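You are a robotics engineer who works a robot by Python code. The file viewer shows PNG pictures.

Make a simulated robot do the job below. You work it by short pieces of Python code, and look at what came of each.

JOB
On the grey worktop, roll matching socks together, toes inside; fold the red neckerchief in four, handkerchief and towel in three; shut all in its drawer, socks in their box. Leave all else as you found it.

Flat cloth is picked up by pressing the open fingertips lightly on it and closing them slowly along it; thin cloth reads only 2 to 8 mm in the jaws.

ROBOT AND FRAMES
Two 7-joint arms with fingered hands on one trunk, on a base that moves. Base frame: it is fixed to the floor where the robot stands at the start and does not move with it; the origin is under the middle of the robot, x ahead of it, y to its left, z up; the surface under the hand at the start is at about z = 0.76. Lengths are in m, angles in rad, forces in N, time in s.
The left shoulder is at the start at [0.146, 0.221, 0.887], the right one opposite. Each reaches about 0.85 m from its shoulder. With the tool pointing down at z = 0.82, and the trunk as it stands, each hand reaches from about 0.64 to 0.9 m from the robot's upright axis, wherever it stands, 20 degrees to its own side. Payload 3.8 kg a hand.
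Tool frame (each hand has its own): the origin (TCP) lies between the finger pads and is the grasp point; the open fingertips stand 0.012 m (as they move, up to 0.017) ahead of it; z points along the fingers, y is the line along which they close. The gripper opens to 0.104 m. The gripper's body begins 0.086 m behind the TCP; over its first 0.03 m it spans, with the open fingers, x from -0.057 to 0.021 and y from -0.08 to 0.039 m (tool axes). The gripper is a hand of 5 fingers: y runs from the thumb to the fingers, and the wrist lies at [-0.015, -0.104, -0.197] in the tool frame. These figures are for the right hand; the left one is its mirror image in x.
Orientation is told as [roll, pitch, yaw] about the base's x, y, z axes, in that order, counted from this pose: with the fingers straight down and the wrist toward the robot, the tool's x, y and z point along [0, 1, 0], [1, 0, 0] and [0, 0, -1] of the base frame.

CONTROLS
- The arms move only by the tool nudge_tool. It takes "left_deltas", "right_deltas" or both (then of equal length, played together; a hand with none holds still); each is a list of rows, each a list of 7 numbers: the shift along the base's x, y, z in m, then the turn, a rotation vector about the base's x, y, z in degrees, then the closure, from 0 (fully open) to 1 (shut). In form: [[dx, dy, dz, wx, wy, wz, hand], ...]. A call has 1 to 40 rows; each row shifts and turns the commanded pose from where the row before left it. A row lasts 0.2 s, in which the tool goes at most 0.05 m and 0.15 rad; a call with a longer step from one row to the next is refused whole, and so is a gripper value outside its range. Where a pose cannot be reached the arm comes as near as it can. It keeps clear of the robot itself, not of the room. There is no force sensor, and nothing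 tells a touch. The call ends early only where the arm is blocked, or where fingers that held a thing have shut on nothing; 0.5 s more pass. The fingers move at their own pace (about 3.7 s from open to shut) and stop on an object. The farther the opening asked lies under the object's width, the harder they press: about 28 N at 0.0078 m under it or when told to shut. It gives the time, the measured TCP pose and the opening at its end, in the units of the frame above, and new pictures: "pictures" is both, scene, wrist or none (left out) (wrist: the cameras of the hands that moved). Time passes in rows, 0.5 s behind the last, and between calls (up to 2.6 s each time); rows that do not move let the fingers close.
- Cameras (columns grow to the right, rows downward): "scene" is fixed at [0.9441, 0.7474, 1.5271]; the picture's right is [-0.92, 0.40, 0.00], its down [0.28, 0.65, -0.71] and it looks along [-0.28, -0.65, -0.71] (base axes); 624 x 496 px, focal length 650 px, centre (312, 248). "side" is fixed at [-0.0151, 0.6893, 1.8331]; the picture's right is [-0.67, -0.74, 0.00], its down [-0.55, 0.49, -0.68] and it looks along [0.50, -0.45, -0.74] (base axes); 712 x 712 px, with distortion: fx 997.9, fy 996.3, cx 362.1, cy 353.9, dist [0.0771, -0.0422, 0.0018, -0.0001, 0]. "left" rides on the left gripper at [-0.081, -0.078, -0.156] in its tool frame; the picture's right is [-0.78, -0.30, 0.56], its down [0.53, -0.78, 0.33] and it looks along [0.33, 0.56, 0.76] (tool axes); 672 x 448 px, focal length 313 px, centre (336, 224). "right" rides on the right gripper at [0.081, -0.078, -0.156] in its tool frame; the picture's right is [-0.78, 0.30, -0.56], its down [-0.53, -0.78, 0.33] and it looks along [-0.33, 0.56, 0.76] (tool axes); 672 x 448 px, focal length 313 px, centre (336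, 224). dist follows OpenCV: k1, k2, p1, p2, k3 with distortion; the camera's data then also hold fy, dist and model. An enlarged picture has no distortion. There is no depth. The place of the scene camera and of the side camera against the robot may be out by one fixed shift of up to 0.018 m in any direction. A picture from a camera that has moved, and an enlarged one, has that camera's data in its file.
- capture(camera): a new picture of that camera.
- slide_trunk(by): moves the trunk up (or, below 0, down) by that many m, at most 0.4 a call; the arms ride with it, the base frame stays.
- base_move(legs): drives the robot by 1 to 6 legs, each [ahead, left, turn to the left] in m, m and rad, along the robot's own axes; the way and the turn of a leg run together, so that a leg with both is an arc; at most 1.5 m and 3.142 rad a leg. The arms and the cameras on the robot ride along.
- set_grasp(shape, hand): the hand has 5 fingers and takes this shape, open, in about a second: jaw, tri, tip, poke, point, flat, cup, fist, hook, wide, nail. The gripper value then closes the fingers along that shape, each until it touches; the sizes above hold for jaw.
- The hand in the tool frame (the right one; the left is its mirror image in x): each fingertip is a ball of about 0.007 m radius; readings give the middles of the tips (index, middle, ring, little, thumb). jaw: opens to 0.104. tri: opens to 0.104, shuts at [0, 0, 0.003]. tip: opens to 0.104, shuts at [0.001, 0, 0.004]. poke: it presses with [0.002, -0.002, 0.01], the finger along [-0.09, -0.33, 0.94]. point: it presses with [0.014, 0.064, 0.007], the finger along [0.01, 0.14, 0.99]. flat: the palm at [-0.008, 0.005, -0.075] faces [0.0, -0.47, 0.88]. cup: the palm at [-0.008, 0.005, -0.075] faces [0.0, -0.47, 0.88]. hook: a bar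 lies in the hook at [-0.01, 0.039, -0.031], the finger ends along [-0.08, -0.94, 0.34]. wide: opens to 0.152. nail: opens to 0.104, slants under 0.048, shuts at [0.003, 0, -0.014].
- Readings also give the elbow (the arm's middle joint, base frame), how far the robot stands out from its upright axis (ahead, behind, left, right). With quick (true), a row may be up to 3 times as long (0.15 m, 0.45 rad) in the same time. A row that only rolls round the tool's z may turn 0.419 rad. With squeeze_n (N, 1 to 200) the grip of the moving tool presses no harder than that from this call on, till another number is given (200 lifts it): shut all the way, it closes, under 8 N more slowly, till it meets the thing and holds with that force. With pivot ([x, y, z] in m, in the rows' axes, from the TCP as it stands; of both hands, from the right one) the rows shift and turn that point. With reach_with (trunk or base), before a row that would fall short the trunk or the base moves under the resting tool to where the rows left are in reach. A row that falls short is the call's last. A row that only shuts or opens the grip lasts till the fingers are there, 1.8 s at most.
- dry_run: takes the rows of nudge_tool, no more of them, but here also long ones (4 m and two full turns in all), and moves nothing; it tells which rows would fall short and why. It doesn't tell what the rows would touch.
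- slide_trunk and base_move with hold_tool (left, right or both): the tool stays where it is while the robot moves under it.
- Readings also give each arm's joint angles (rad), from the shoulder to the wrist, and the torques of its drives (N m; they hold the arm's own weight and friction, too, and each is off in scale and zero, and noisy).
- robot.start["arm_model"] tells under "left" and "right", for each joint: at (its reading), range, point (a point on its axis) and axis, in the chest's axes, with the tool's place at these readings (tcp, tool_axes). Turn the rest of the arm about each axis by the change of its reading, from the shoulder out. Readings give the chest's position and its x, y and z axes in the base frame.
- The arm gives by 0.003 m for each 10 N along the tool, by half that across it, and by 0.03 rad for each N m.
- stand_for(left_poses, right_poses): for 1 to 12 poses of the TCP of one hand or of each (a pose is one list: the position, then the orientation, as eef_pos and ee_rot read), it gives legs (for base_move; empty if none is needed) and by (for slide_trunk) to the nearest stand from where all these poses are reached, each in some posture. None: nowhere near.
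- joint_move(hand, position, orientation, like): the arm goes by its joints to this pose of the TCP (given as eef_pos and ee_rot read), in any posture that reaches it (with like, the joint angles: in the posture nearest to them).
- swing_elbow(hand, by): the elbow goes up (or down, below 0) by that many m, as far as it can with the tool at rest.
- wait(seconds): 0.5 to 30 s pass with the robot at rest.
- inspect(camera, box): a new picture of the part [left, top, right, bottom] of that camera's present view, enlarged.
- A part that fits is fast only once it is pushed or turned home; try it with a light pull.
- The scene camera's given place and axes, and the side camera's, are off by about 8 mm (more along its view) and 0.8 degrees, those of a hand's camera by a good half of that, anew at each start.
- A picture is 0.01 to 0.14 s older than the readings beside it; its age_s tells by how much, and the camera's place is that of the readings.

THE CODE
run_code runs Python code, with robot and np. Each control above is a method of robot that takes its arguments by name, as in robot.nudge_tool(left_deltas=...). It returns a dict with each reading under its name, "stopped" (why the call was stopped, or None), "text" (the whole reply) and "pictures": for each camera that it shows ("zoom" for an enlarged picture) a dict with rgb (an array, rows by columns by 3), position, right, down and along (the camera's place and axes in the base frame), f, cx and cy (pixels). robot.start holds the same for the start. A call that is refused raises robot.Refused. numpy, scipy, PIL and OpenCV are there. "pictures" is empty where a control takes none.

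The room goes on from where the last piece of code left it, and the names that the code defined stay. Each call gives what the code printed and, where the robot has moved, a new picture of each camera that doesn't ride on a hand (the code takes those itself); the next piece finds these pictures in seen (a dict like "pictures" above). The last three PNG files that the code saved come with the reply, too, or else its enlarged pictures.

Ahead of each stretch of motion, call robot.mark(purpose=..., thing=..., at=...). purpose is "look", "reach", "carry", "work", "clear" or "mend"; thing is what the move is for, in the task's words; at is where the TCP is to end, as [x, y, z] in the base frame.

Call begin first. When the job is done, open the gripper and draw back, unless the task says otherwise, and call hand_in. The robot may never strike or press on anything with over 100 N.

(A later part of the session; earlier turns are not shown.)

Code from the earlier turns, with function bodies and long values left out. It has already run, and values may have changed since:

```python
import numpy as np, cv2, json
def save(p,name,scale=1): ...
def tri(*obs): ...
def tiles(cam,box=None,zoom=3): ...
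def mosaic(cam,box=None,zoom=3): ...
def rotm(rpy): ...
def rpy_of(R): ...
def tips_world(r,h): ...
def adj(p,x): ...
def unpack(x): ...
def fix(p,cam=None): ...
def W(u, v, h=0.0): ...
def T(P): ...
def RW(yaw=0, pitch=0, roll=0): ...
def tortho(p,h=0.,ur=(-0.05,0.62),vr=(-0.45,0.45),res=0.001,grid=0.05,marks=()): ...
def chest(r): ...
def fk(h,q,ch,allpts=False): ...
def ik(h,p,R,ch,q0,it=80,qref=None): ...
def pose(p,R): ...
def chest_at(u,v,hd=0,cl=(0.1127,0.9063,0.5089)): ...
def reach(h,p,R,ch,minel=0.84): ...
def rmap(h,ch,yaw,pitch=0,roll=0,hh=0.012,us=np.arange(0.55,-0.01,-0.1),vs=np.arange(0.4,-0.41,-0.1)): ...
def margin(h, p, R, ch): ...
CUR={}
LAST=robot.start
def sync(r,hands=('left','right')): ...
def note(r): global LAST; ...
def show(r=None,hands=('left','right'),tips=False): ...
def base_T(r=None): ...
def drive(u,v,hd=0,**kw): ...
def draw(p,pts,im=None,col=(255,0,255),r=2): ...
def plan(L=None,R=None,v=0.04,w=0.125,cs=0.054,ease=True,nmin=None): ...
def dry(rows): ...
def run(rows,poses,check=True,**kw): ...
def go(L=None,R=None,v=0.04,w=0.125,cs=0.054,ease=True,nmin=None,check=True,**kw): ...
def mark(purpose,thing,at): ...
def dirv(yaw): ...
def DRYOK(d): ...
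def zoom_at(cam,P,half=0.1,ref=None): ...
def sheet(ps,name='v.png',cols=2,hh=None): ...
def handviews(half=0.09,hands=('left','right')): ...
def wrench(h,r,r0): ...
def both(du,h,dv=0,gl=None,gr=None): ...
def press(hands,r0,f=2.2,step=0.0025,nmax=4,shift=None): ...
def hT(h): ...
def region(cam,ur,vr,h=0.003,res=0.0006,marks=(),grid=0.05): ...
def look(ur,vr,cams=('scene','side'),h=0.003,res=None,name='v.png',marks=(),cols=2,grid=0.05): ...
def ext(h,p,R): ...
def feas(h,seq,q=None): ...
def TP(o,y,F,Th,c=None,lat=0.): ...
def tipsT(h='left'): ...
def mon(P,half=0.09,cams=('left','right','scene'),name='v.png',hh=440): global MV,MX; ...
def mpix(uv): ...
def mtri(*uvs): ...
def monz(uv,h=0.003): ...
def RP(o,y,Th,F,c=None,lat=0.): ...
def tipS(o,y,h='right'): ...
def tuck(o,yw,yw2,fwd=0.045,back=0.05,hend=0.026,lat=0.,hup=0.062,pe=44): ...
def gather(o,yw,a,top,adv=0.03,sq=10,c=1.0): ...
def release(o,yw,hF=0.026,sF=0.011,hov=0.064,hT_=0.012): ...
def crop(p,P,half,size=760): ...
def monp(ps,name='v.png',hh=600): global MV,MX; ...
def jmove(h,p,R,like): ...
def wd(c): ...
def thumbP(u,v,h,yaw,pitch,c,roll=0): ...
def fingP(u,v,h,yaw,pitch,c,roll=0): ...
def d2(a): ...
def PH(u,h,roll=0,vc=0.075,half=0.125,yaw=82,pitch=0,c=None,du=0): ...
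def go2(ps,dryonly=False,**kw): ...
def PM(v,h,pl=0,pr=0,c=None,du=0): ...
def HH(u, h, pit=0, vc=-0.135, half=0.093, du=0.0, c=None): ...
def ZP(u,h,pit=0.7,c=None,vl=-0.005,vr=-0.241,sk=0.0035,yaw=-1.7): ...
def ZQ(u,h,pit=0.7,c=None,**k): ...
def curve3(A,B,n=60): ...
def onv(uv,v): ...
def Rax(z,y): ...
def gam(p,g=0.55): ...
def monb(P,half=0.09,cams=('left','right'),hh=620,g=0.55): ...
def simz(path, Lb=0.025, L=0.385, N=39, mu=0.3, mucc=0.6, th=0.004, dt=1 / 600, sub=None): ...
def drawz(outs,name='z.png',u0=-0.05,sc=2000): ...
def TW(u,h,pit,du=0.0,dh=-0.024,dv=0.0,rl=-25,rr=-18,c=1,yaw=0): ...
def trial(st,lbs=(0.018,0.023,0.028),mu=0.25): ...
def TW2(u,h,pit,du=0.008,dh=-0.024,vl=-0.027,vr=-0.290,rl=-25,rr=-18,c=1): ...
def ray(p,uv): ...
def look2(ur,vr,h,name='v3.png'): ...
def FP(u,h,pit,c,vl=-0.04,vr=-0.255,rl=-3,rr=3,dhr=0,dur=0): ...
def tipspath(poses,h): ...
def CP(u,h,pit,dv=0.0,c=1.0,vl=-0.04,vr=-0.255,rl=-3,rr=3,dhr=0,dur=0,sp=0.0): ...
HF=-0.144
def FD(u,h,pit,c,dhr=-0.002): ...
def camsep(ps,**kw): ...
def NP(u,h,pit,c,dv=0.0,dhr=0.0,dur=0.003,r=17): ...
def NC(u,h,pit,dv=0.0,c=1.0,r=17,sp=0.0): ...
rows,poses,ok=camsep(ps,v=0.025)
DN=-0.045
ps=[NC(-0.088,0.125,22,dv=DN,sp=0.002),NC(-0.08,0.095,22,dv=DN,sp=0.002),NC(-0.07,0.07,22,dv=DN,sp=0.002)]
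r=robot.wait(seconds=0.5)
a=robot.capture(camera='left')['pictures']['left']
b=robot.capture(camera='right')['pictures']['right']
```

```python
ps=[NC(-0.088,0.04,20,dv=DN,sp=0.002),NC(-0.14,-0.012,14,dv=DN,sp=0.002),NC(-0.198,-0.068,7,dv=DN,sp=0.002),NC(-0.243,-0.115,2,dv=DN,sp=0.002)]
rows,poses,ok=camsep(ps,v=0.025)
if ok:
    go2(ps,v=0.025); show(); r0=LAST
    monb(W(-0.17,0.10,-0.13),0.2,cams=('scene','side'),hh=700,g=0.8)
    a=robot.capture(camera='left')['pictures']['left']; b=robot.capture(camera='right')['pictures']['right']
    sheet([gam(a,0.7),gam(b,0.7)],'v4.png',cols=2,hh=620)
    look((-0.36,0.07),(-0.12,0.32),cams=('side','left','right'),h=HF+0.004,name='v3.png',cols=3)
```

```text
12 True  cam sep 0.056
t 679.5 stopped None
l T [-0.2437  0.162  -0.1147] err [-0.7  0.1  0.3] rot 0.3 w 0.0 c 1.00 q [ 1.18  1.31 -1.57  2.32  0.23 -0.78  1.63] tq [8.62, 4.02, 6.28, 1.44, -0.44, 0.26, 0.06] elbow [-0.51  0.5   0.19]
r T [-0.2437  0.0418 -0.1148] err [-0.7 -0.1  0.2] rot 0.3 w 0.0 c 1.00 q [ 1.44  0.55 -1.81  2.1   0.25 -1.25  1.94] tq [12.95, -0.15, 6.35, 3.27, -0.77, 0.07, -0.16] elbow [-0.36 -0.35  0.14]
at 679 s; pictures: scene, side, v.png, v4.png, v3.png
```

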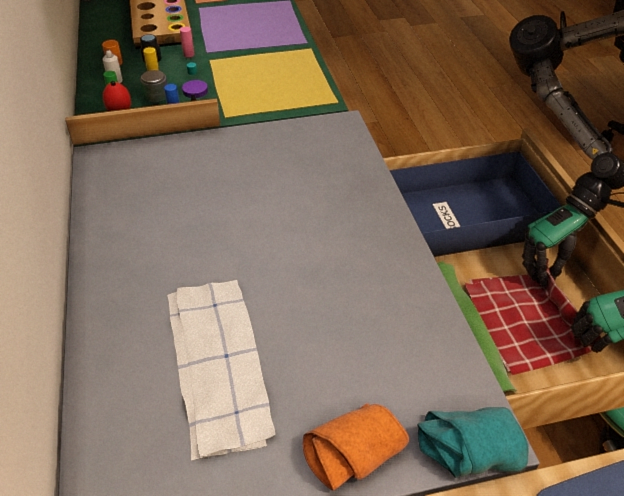

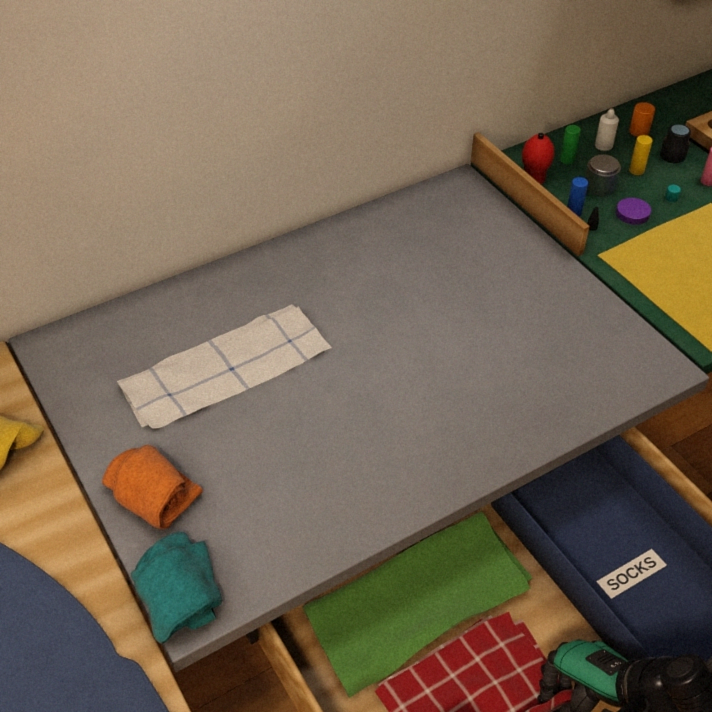

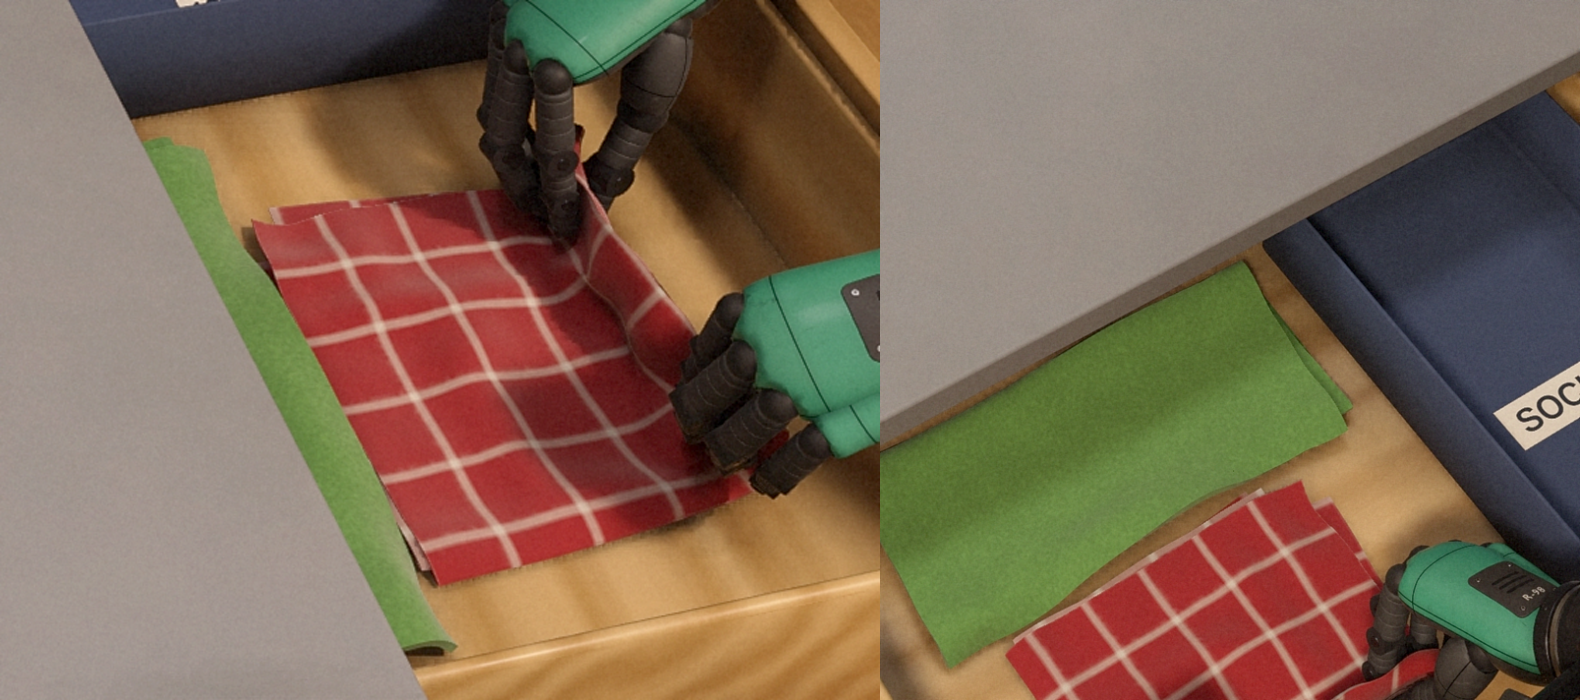

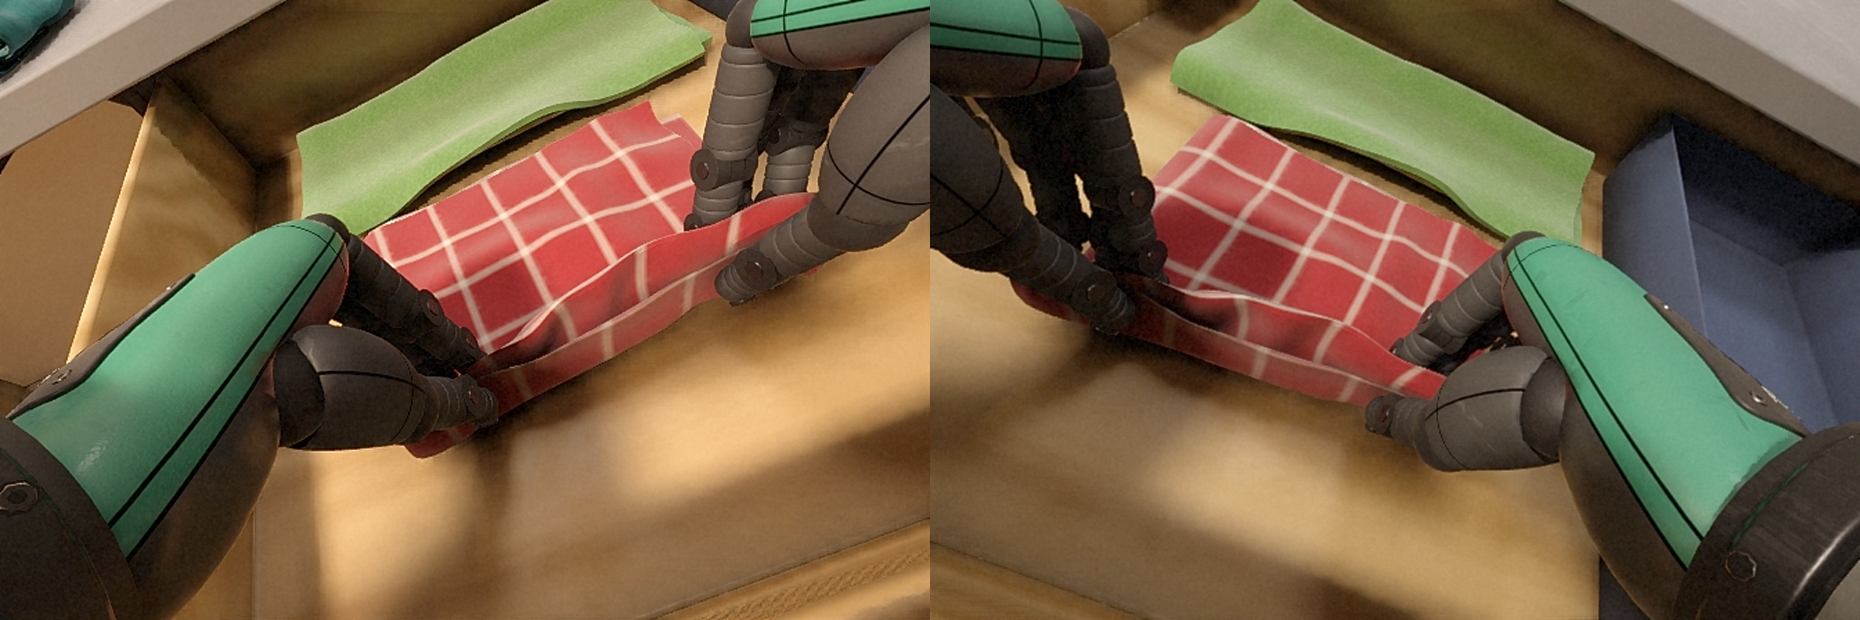

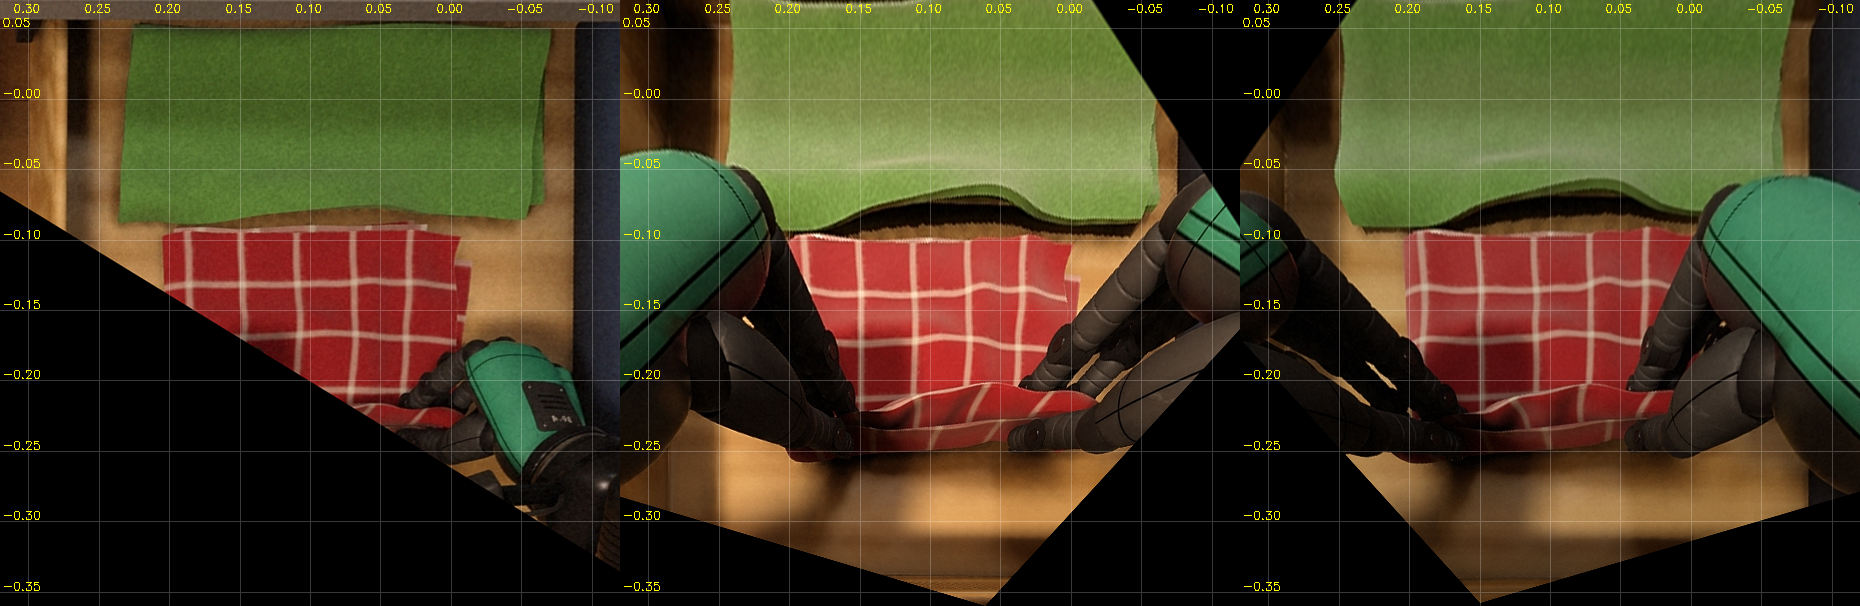

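```python
mark('clear','red neckerchief',W(-0.25,0.045,-0.05))
def ND(u,h,pit,c): return (fingP(u,0.162,h,0,pit,c,-17),fingP(u,0.042,h,0,pit,c,17))
ps=[NC(-0.254,-0.1265,0,dv=DN,sp=0.002),ND(-0.247,HF+0.0125,-3,0.86),ND(-0.247,HF+0.0115,-10,0.60)]
rows,poses,ok=camsep(ps,v=0.012,w=0.07,cs=0.05)
if ok:
    go2(ps,v=0.012,w=0.07,cs=0.05); show()
    for h in ('left','right'): print(h,wrench(h,LAST,r0).round(1),tipsT(h).round(4))
    monb(W(-0.22,0.10,-0.13),0.16,cams=('scene','side'),hh=700,g=0.8)
    a=robot.capture(camera='left')['pictures']['left']; b=robot.capture(camera='right')['pictures']['right']
    sheet([gam(a,0.7),gam(b,0.7)],'v4.png',cols=2,hh=620)
```

```text
11 True  cam sep 0.056
t 682.1 stopped None
l T [-0.274   0.1633 -0.1233] err [-0.3  0.2  0.6] rot 0.2 w 0.0407 c 0.60 q [ 1.29  1.31 -1.63  2.31  0.58 -0.83  1.46] tq [8.88, 2.81, 6.37, 1.17, -0.46, 0.29, 0.1] elbow [-0.5  0.5  0.2]
r T [-0.274   0.0407 -0.1226] err [-0.3 -0.1  1.3] rot 0.2 w 0.0403 c 0.60 q [ 1.45  0.56 -1.77  2.1   0.51 -1.22  1.88] tq [12.02, 0.45, 5.5, 2.86, -0.43, 0.16, -0.12] elbow [-0.36 -0.35  0.15]
left [-1.6  1.5  2. ] [[-0.2477  0.157  -0.1299]
 [-0.2475  0.1721 -0.1351]
 [-0.2476  0.1897 -0.1362]
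 [-0.2446  0.2071 -0.1302]
 [-0.3028  0.1637 -0.1215]]
right [ 0.1 -0.6  2.8] [[-0.2472  0.0478 -0.1296]
 [-0.2473  0.0314 -0.1342]
 [-0.2437  0.0146 -0.1367]
 [-0.2444 -0.0038 -0.1291]
 [-0.3024  0.0421 -0.1209]]
at 682 s; pictures: scene, side, v.png, v4.png
```

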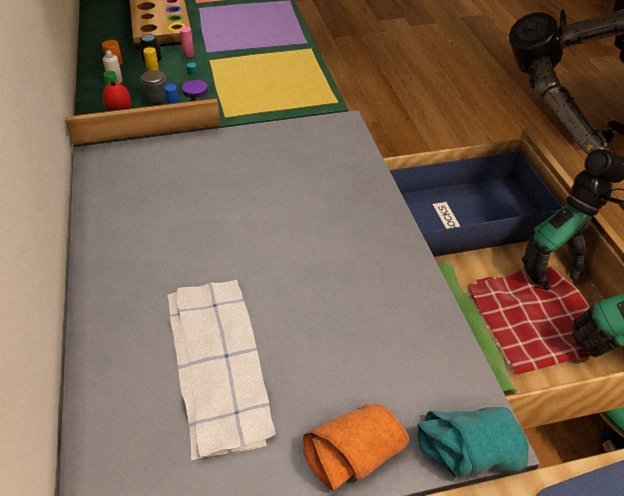

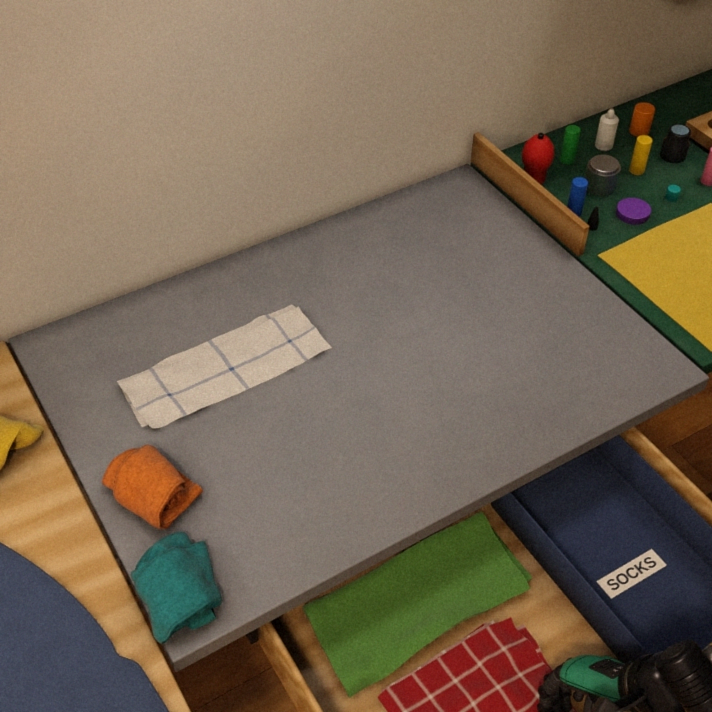

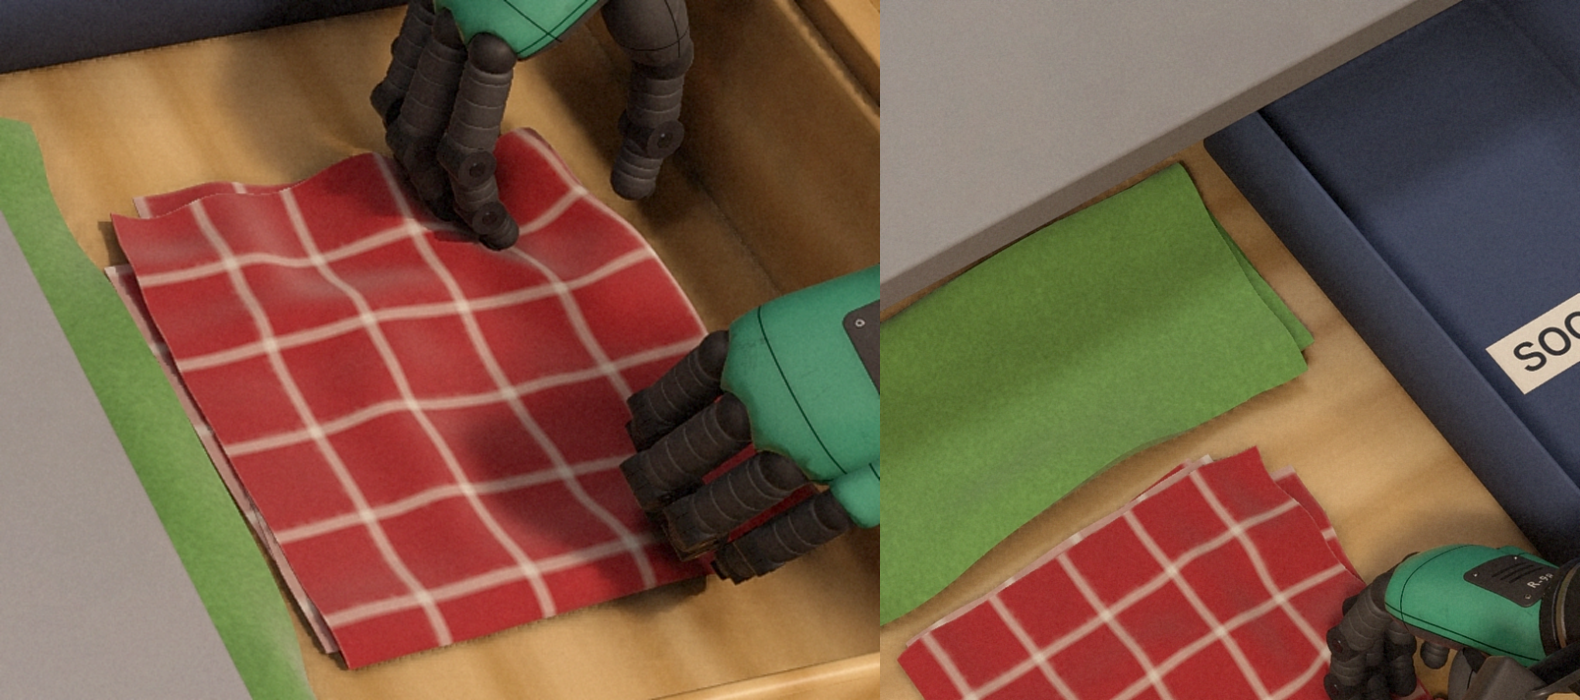

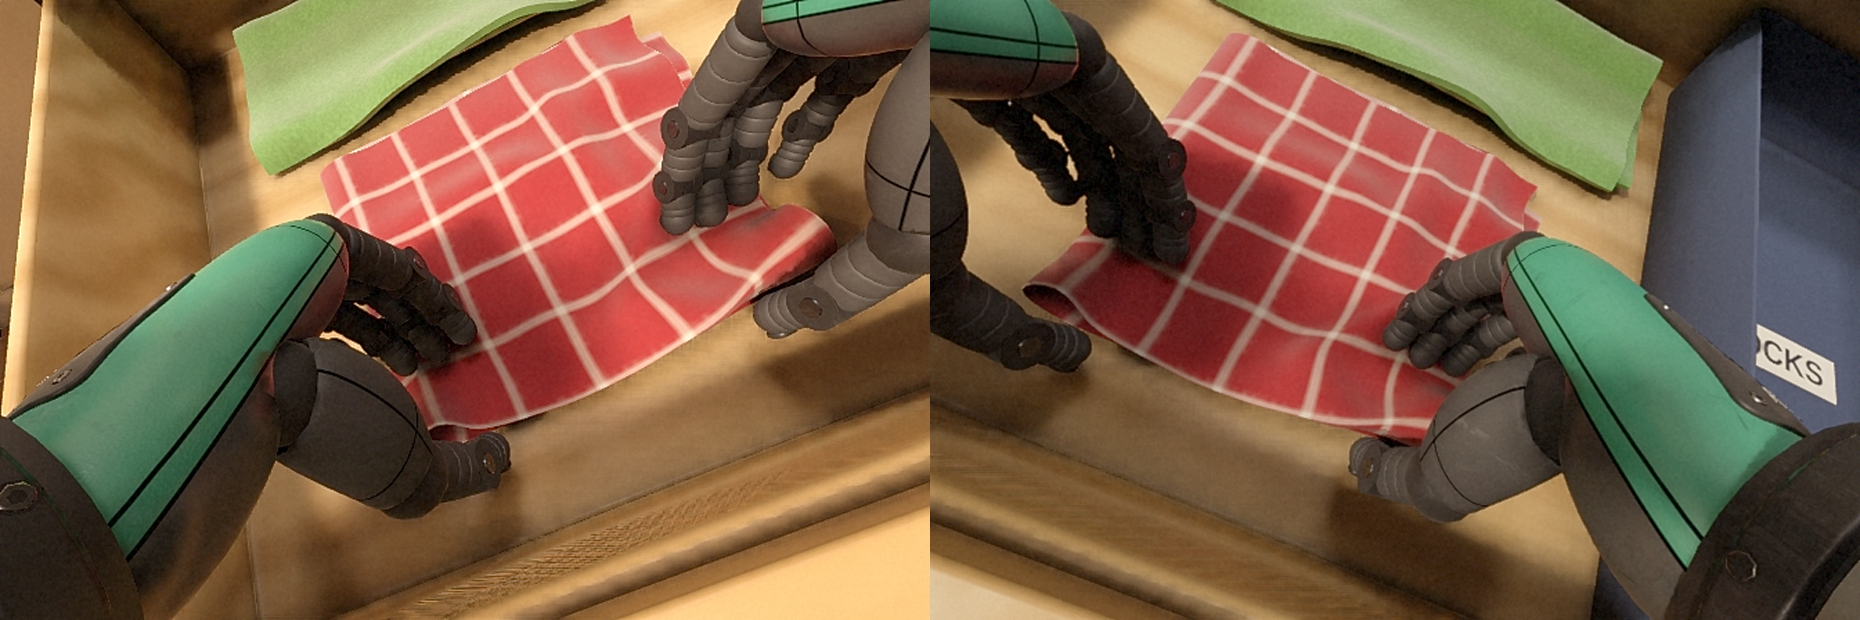

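```python
Ls=[(W(-0.268,0.166,-0.085),RW(0,-9,-17),0.6),(W(-0.235,0.20,-0.01),RW(0,-3,-12),0.6),(W(-0.19,0.24,0.04),RW(0,5,-6),0.6),(W(-0.17,0.25,0.05),RW(0,8,-4),0.6)]
Rs=[(W(-0.268,0.04,-0.085),RW(0,-10,15),0.6),(W(-0.285,0.03,-0.01),RW(0,-14,8),0.58),(W(-0.345,0.02,0.0),RW(0,-18,2),0.55),(W(-0.356,0.02,-0.02),RW(0,-18,0),0.55)]
ps=list(zip(Ls,Rs))
rows,poses,ok=camsep(ps,v=0.035)
camsep(ps+[(Ls[-1],(W(-0.356,0.02,-0.052),RW(0,-18,0),0.55)),(Ls[-1],(W(-0.23,0.02,-0.052),RW(0,-18,0),0.55))])
if ok:
    go2(ps,v=0.035); show(); print(tipsT('right'))
    a=robot.capture(camera='left')['pictures']['left']; b=robot.capture(camera='right')['pictures']['right']
    sheet([gam(a,0.7),gam(b,0.7)],'v4.png',cols=2,hh=620)
    look((-0.42,0.07),(-0.12,0.32),cams=('scene','right'),h=-0.035,name='v3.png',cols=2)
    mon(W(-0.2,0.10,-0.13),0.2,cams=('scene','side'),hh=700)
```

```text
8 True  cam sep 0.055
13 True  cam sep 0.055
t 684.3 stopped None
l T [-0.1703  0.2509  0.0509] err [-0.2  0.9  0.9] rot 0.1 w 0.041 c 0.60 q [ 1.55  1.49 -1.34  2.35  0.85 -1.01  1.09] tq [9.25, 2.79, 7.03, -0.79, -0.43, 0.35, 0.07] elbow [-0.54  0.51  0.25]
r T [-0.3567  0.0191 -0.0192] err [-0.8 -0.7  0.8] rot 0.2 w 0.0452 c 0.55 q [ 1.67  0.42 -1.63  2.32  1.02 -1.7   1.86] tq [11.92, 0.31, 6.34, 1.43, -0.5, -0.05, -0.13] elbow [-0.32 -0.32  0.2 ]
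[[-0.3292  0.0246 -0.032 ]
 [-0.3296  0.0078 -0.032 ]
 [-0.3267 -0.009  -0.0298]
 [-0.3227 -0.024  -0.0178]
 [-0.3864  0.019  -0.0131]]
at 684 s; pictures: scene, side, v4.png, v3.png, v.png
```

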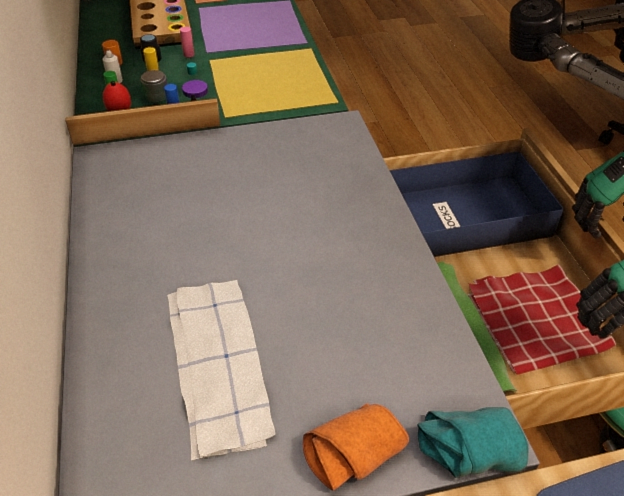

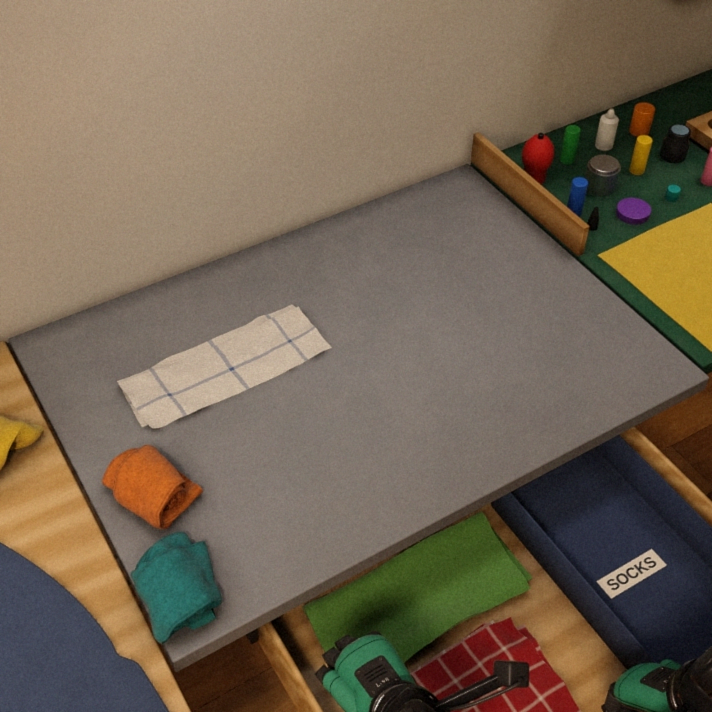

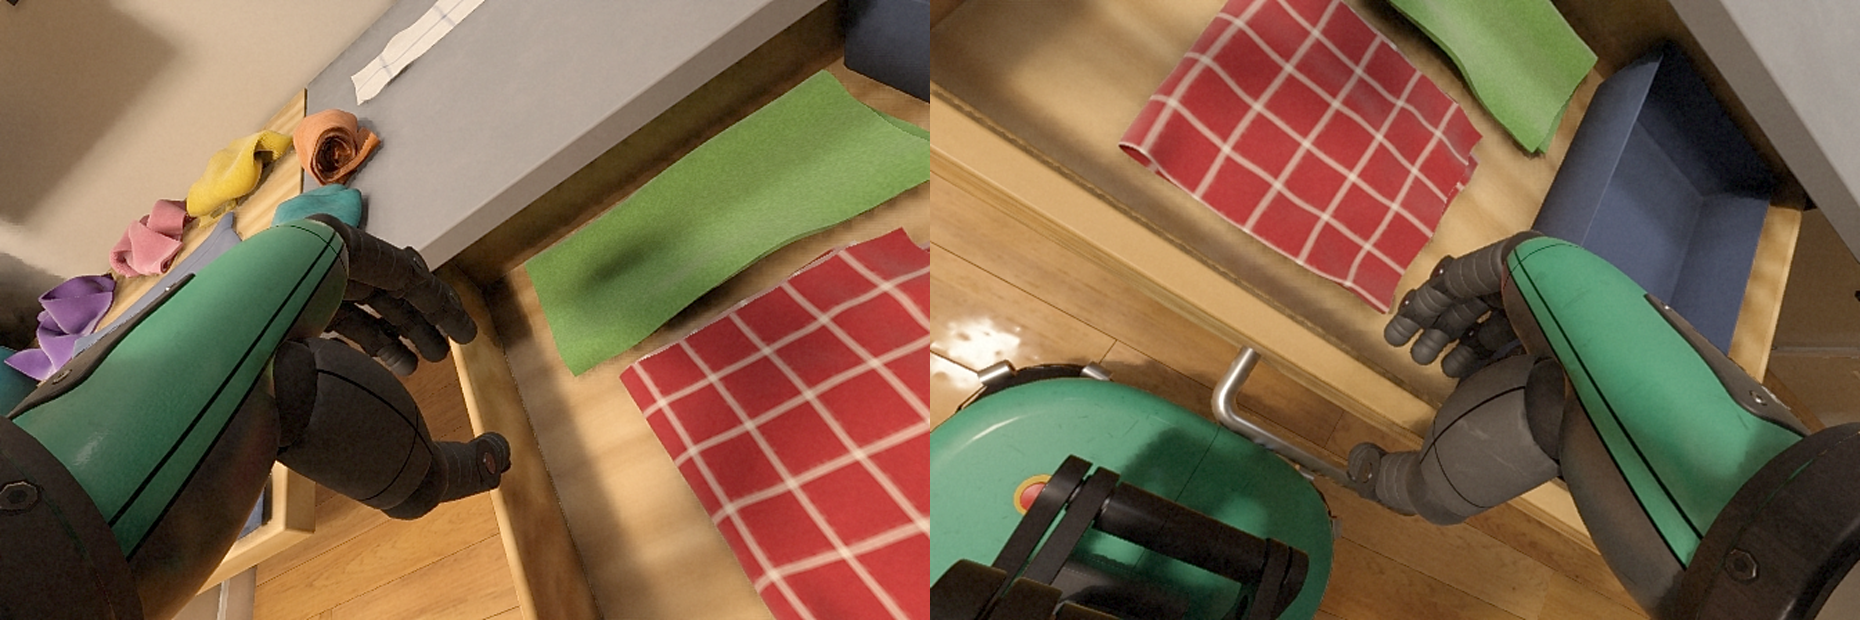

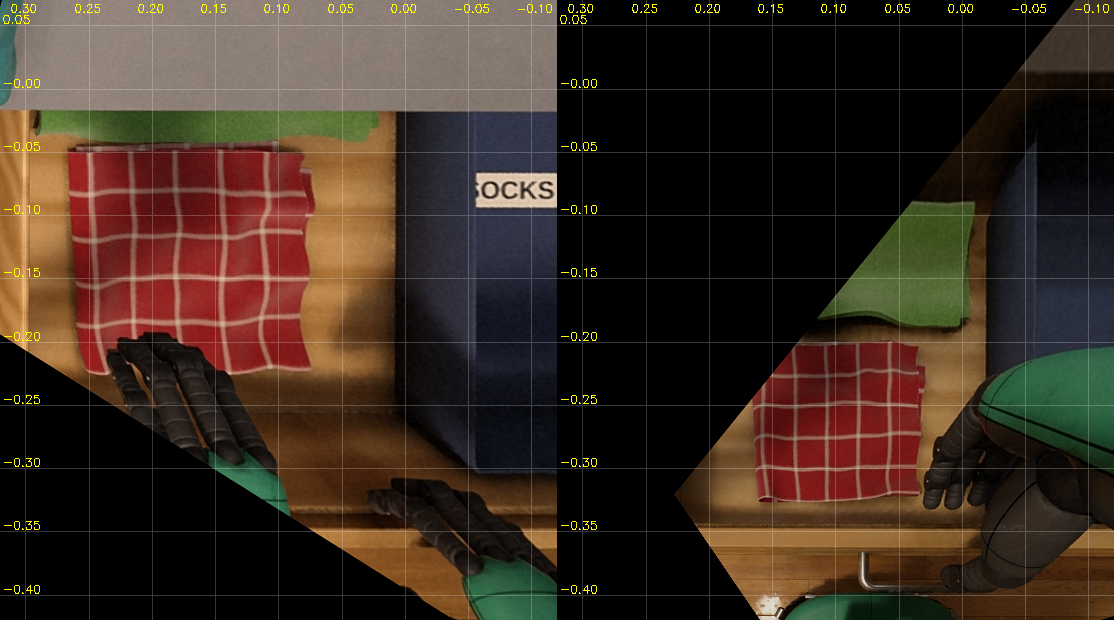

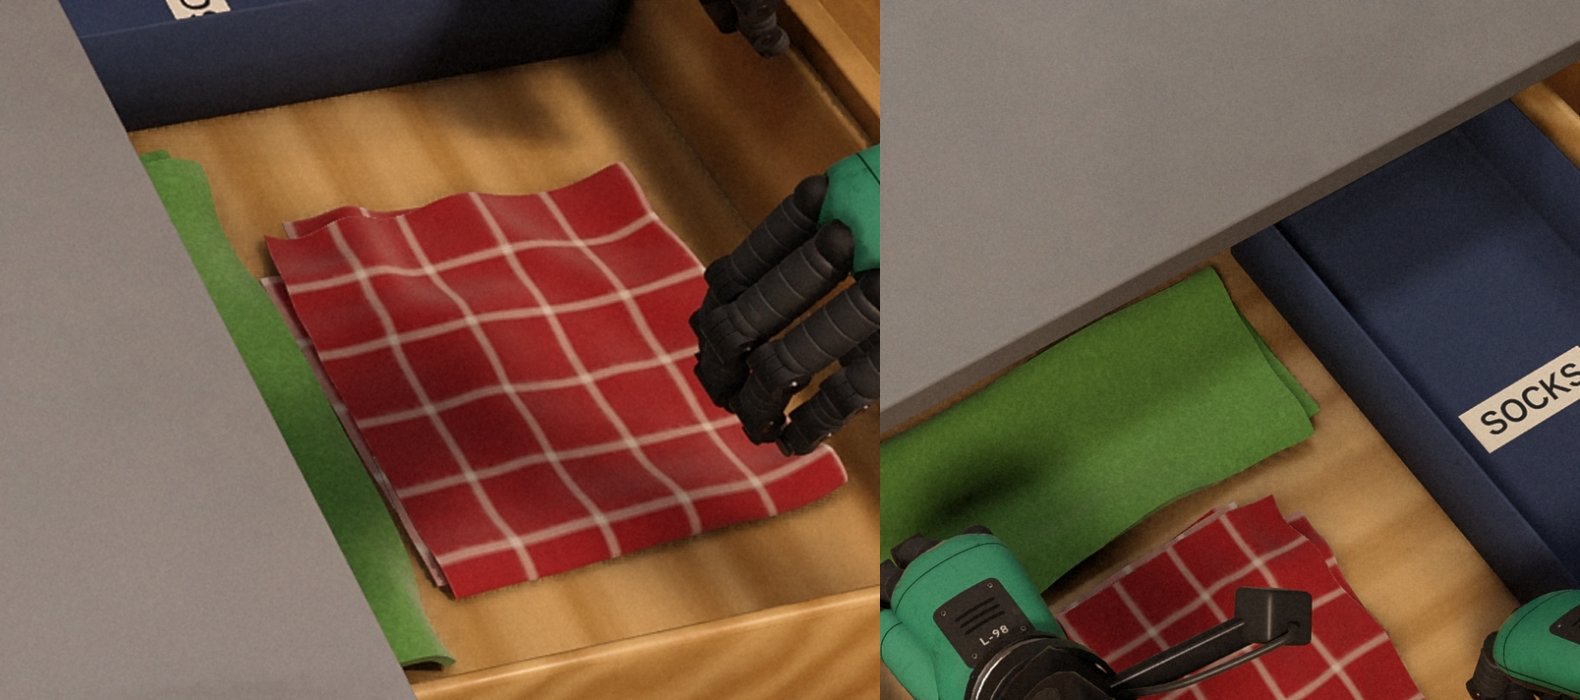

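```python
print(LAST['time'])
mark('work','drawer',W(-0.228,0.02,-0.058))
RP=RW(0,-13,0); r0=LAST
go(R=[(W(-0.351,0.02,-0.03),RW(0,-15,0),0.48),(W(-0.351,0.02,-0.058),RP,0.48)],v=0.02)
print(wrench('right',LAST,r0).round(1)); r1=LAST
go(R=[(None,None,0.86)],cs=0.06,squeeze_n=22)
print(wrench('right',LAST,r1).round(1)); show(hands=('right',)); print(tipsT('right'))
a=zoom_at('right',W(-0.35,0.02,-0.05),0.06); save(gam(a,0.7),'s1.png')
```

```text
684.3
[ 0.9  0.6 -1.3]
[-5.9 -0.2  1.7]
t 688.3 stopped None
r T [-0.3544  0.0202 -0.0574] err [-3.3  0.8  0.6] rot 0.5 w 0.0228 c 0.86 q [ 1.64  0.4  -1.77  2.31  0.83 -1.66  1.92] tq [13.76, 1.62, 6.62, -0.04, -1.61, -0.54, -0.04] elbow [-0.32 -0.31  0.19]
[[-0.3397  0.0265 -0.0641]
 [-0.3379  0.0091 -0.0632]
 [-0.3387 -0.0074 -0.0611]
 [-0.3353 -0.0215 -0.0499]
 [-0.3704  0.0198 -0.056 ]]
at 688 s; pictures: scene, side, s1.png
```

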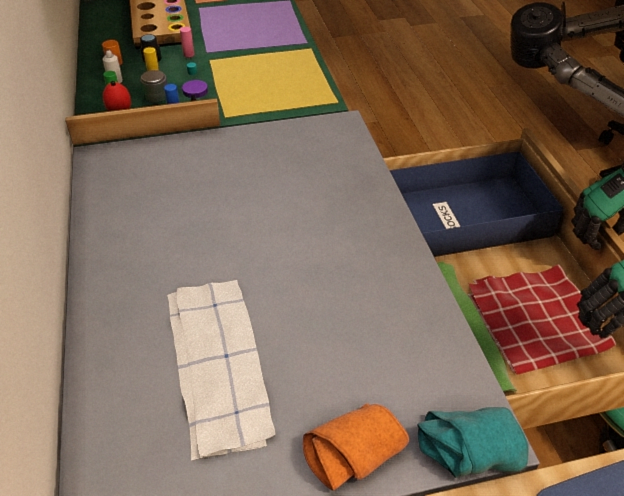

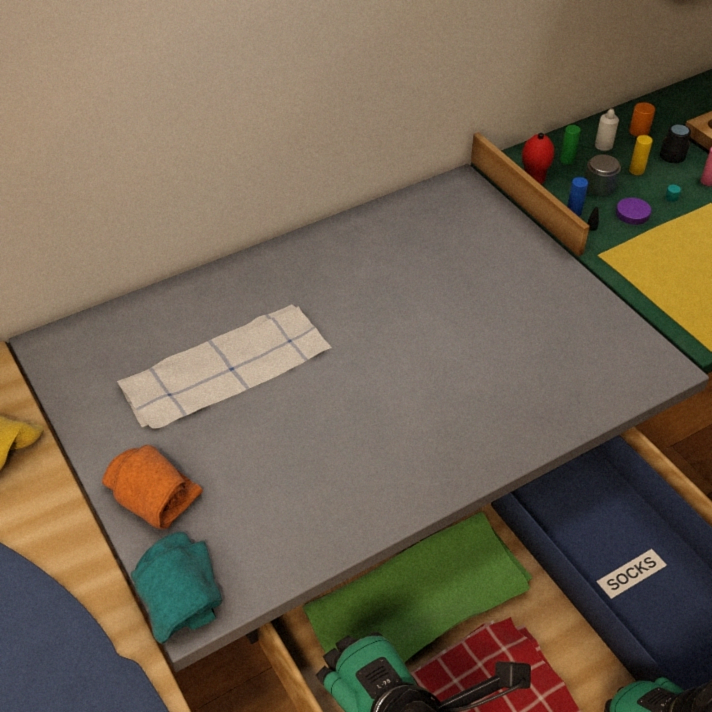

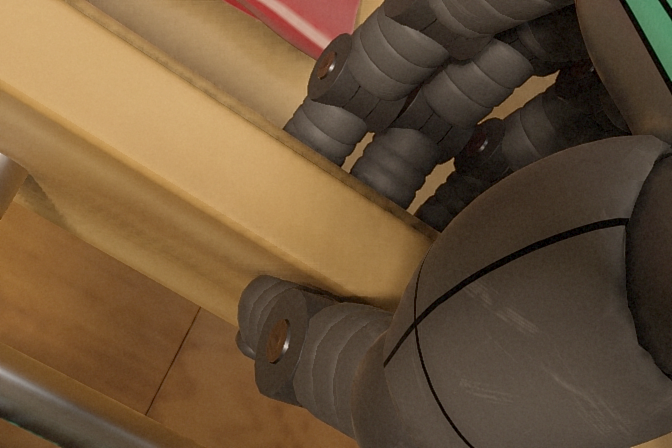

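```python
go(R=[(W(-0.225,0.02,-0.058),)],v=0.018); print(wrench('right',LAST,r1).round(1)); show(hands=('right',))
e=T(np.array(LAST['right_eef_pos']))
mark('clear','drawer',W(-0.2,0.0,0.06))
go(R=[(W(e[0],0.02,-0.058),RP,0.6)],cs=0.06)
go(R=[(W(e[0],0.02,-0.01),RP,0.6),(W(-0.2,-0.01,0.06),RW(0,5,3),0.7)],v=0.035); show()
look((-0.32,0.47),(-0.35,0.45),cams=('scene','side'),h=0.004,name='v3.png',cols=2)
print(mon(W(-0.15,0.0,-0.08),0.3,cams=('scene','side'),hh=700))
```

```text
[-11.8  -1.9   1.2]
t 690.3 stopped None
r T [-0.2302  0.0198 -0.0572] err [-5.1  0.8  0.8] rot 0.6 w 0.0201 c 0.86 q [ 1.69  0.43 -1.7   1.97  0.92 -1.45  1.6 ] tq [16.32, 1.56, 8.04, -2.48, -2.64, 0.16, 0.07] elbow [-0.32 -0.32  0.21]
t 693.6 stopped None
l T [-0.1708  0.2503  0.0504] err [-0.8  0.4  0.4] rot 0.2 w 0.041 c 0.60 q [ 1.54  1.49 -1.34  2.35  0.84 -1.    1.1 ] tq [9.96, 2.59, 7.79, -0.49, -0.51, 0.32, 0.11] elbow [-0.54  0.51  0.25]
r T [-0.2001 -0.0099  0.0613] err [-0.1  0.1  1.3] rot 0.2 w 0.03 c 0.70 q [ 1.86  0.6  -1.6   2.23  0.8  -1.55  1.65] tq [13.51, -0.26, 6.72, -0.21, -0.99, -0.08, -0.05] elbow [-0.33 -0.36  0.26]
None
at 694 s; pictures: scene, side, v3.png, v.png
```

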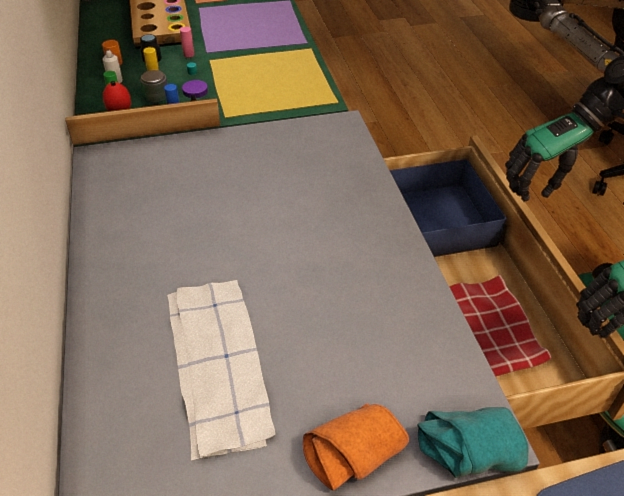

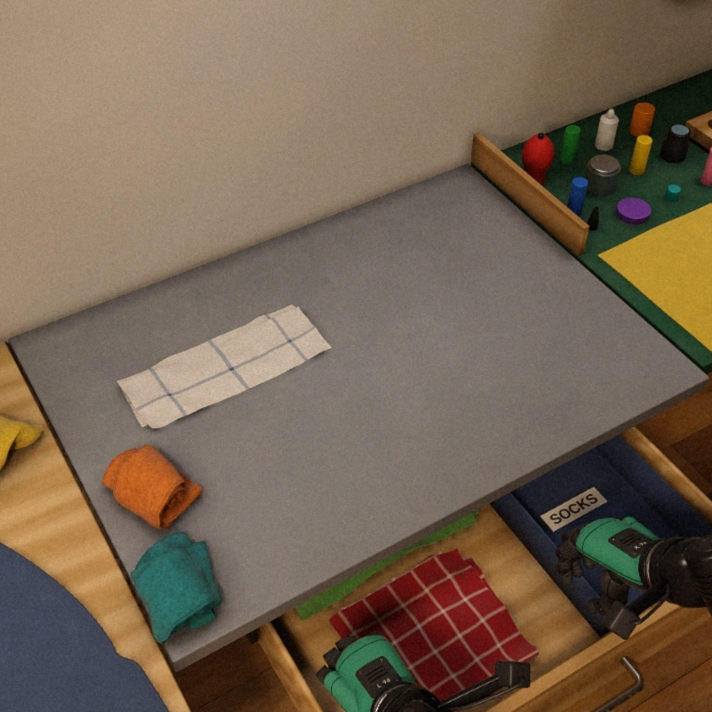

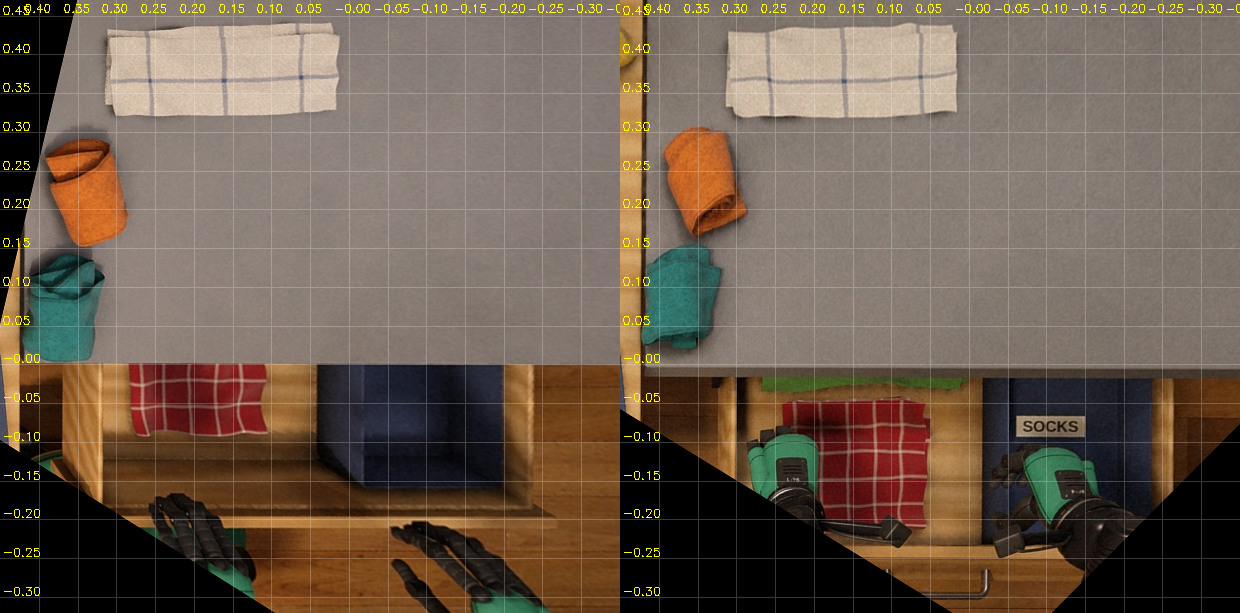

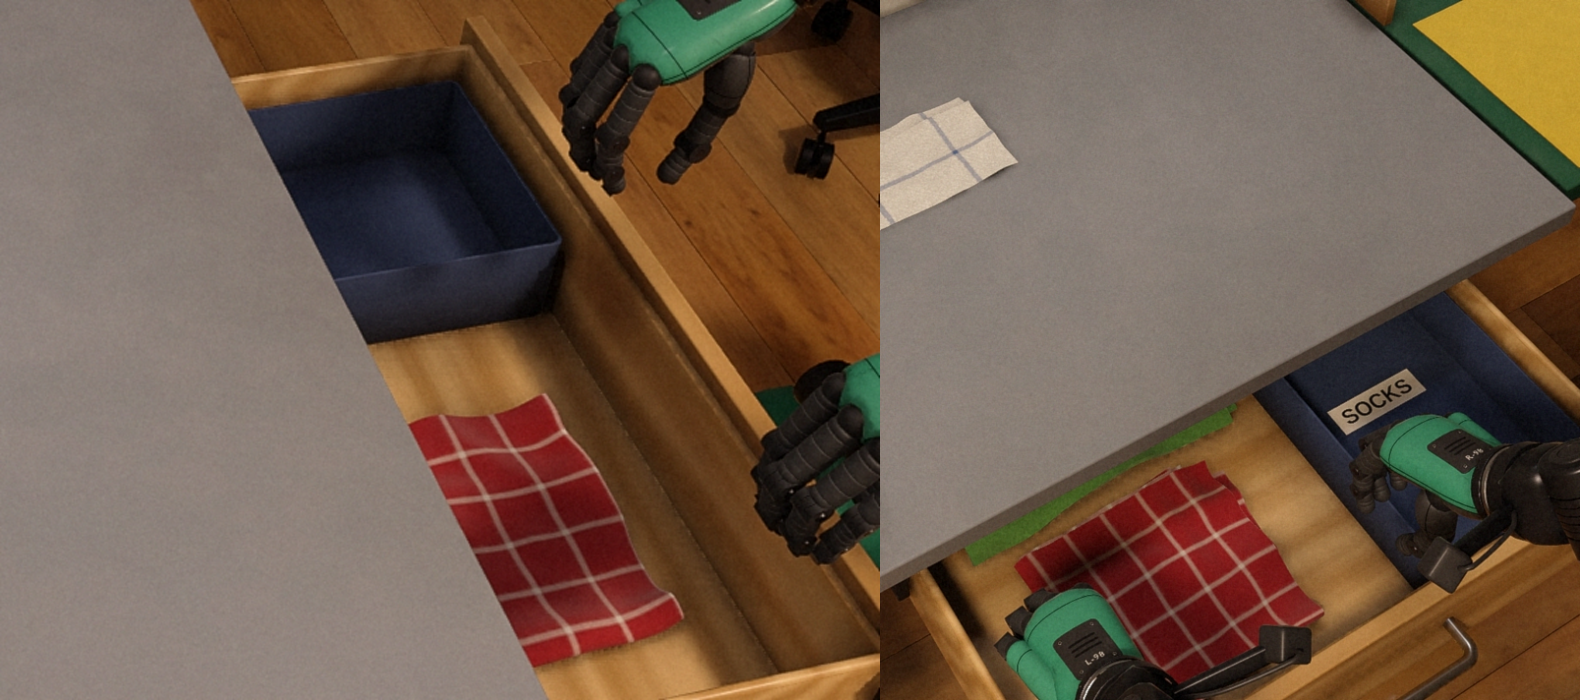

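```python
mark('reach','handkerchief',W(0.295,0.047,0.015))
ps=[((W(0.03,0.185,0.10),RW(0,0,-3),0.0),(W(0.03,-0.035,0.10),RW(0,0,15),0.0))]
rows,poses,ok=camsep(ps,cs=0.07)
if ok:
    go2(ps,cs=0.07)
    r=drive(-0.478,0.075,0); show()
    a=robot.capture(camera='left')['pictures']['left']; b=robot.capture(camera='right')['pictures']['right']
    sheet([gam(a,0.8),gam(b,0.8)],'v4.png',cols=2,hh=620)
    for rr in (8,15,22):
        camsep([(fingP(0.352,0.262,0.03,0,0,0,-3),fingP(0.352,0.05,0.03,0,0,0,rr)),(fingP(0.352,0.262,0.008,0,0,0,-3),fingP(0.352,0.05,0.008,0,0,0,rr))])
```

```text
11 True  cam sep 0.11
leg [0.208 0.078 0.   ] base (array([-0.4796,  0.0785]), np.float64(0.05135124667134715)) None
t 699.3 stopped None
l T [0.2378 0.2626 0.0999] err [0. 0. 0.] rot 0.0 w 0.1011 c 0.00 q [ 1.78  0.71 -1.32  1.39  1.09 -1.2   0.72] tq [19.64, 0.18, 8.99, -0.4, -0.3, 0.5, 0.07] elbow [-0.14  0.47  0.24]
r T [0.2386 0.0426 0.0998] err [0. 0. 0.] rot 0.0 w 0.1026 c 0.00 q [ 1.84  0.45 -1.44  1.29  1.16 -1.07  1.  ] tq [19.57, 0.73, 7.56, 0.64, -0.46, 0.6, -0.11] elbow [-0.11 -0.25  0.26]
4 True  cam sep 0.082
4 True  cam sep 0.103
4 True  cam sep 0.111
at 699 s; pictures: scene, side, v4.png
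```

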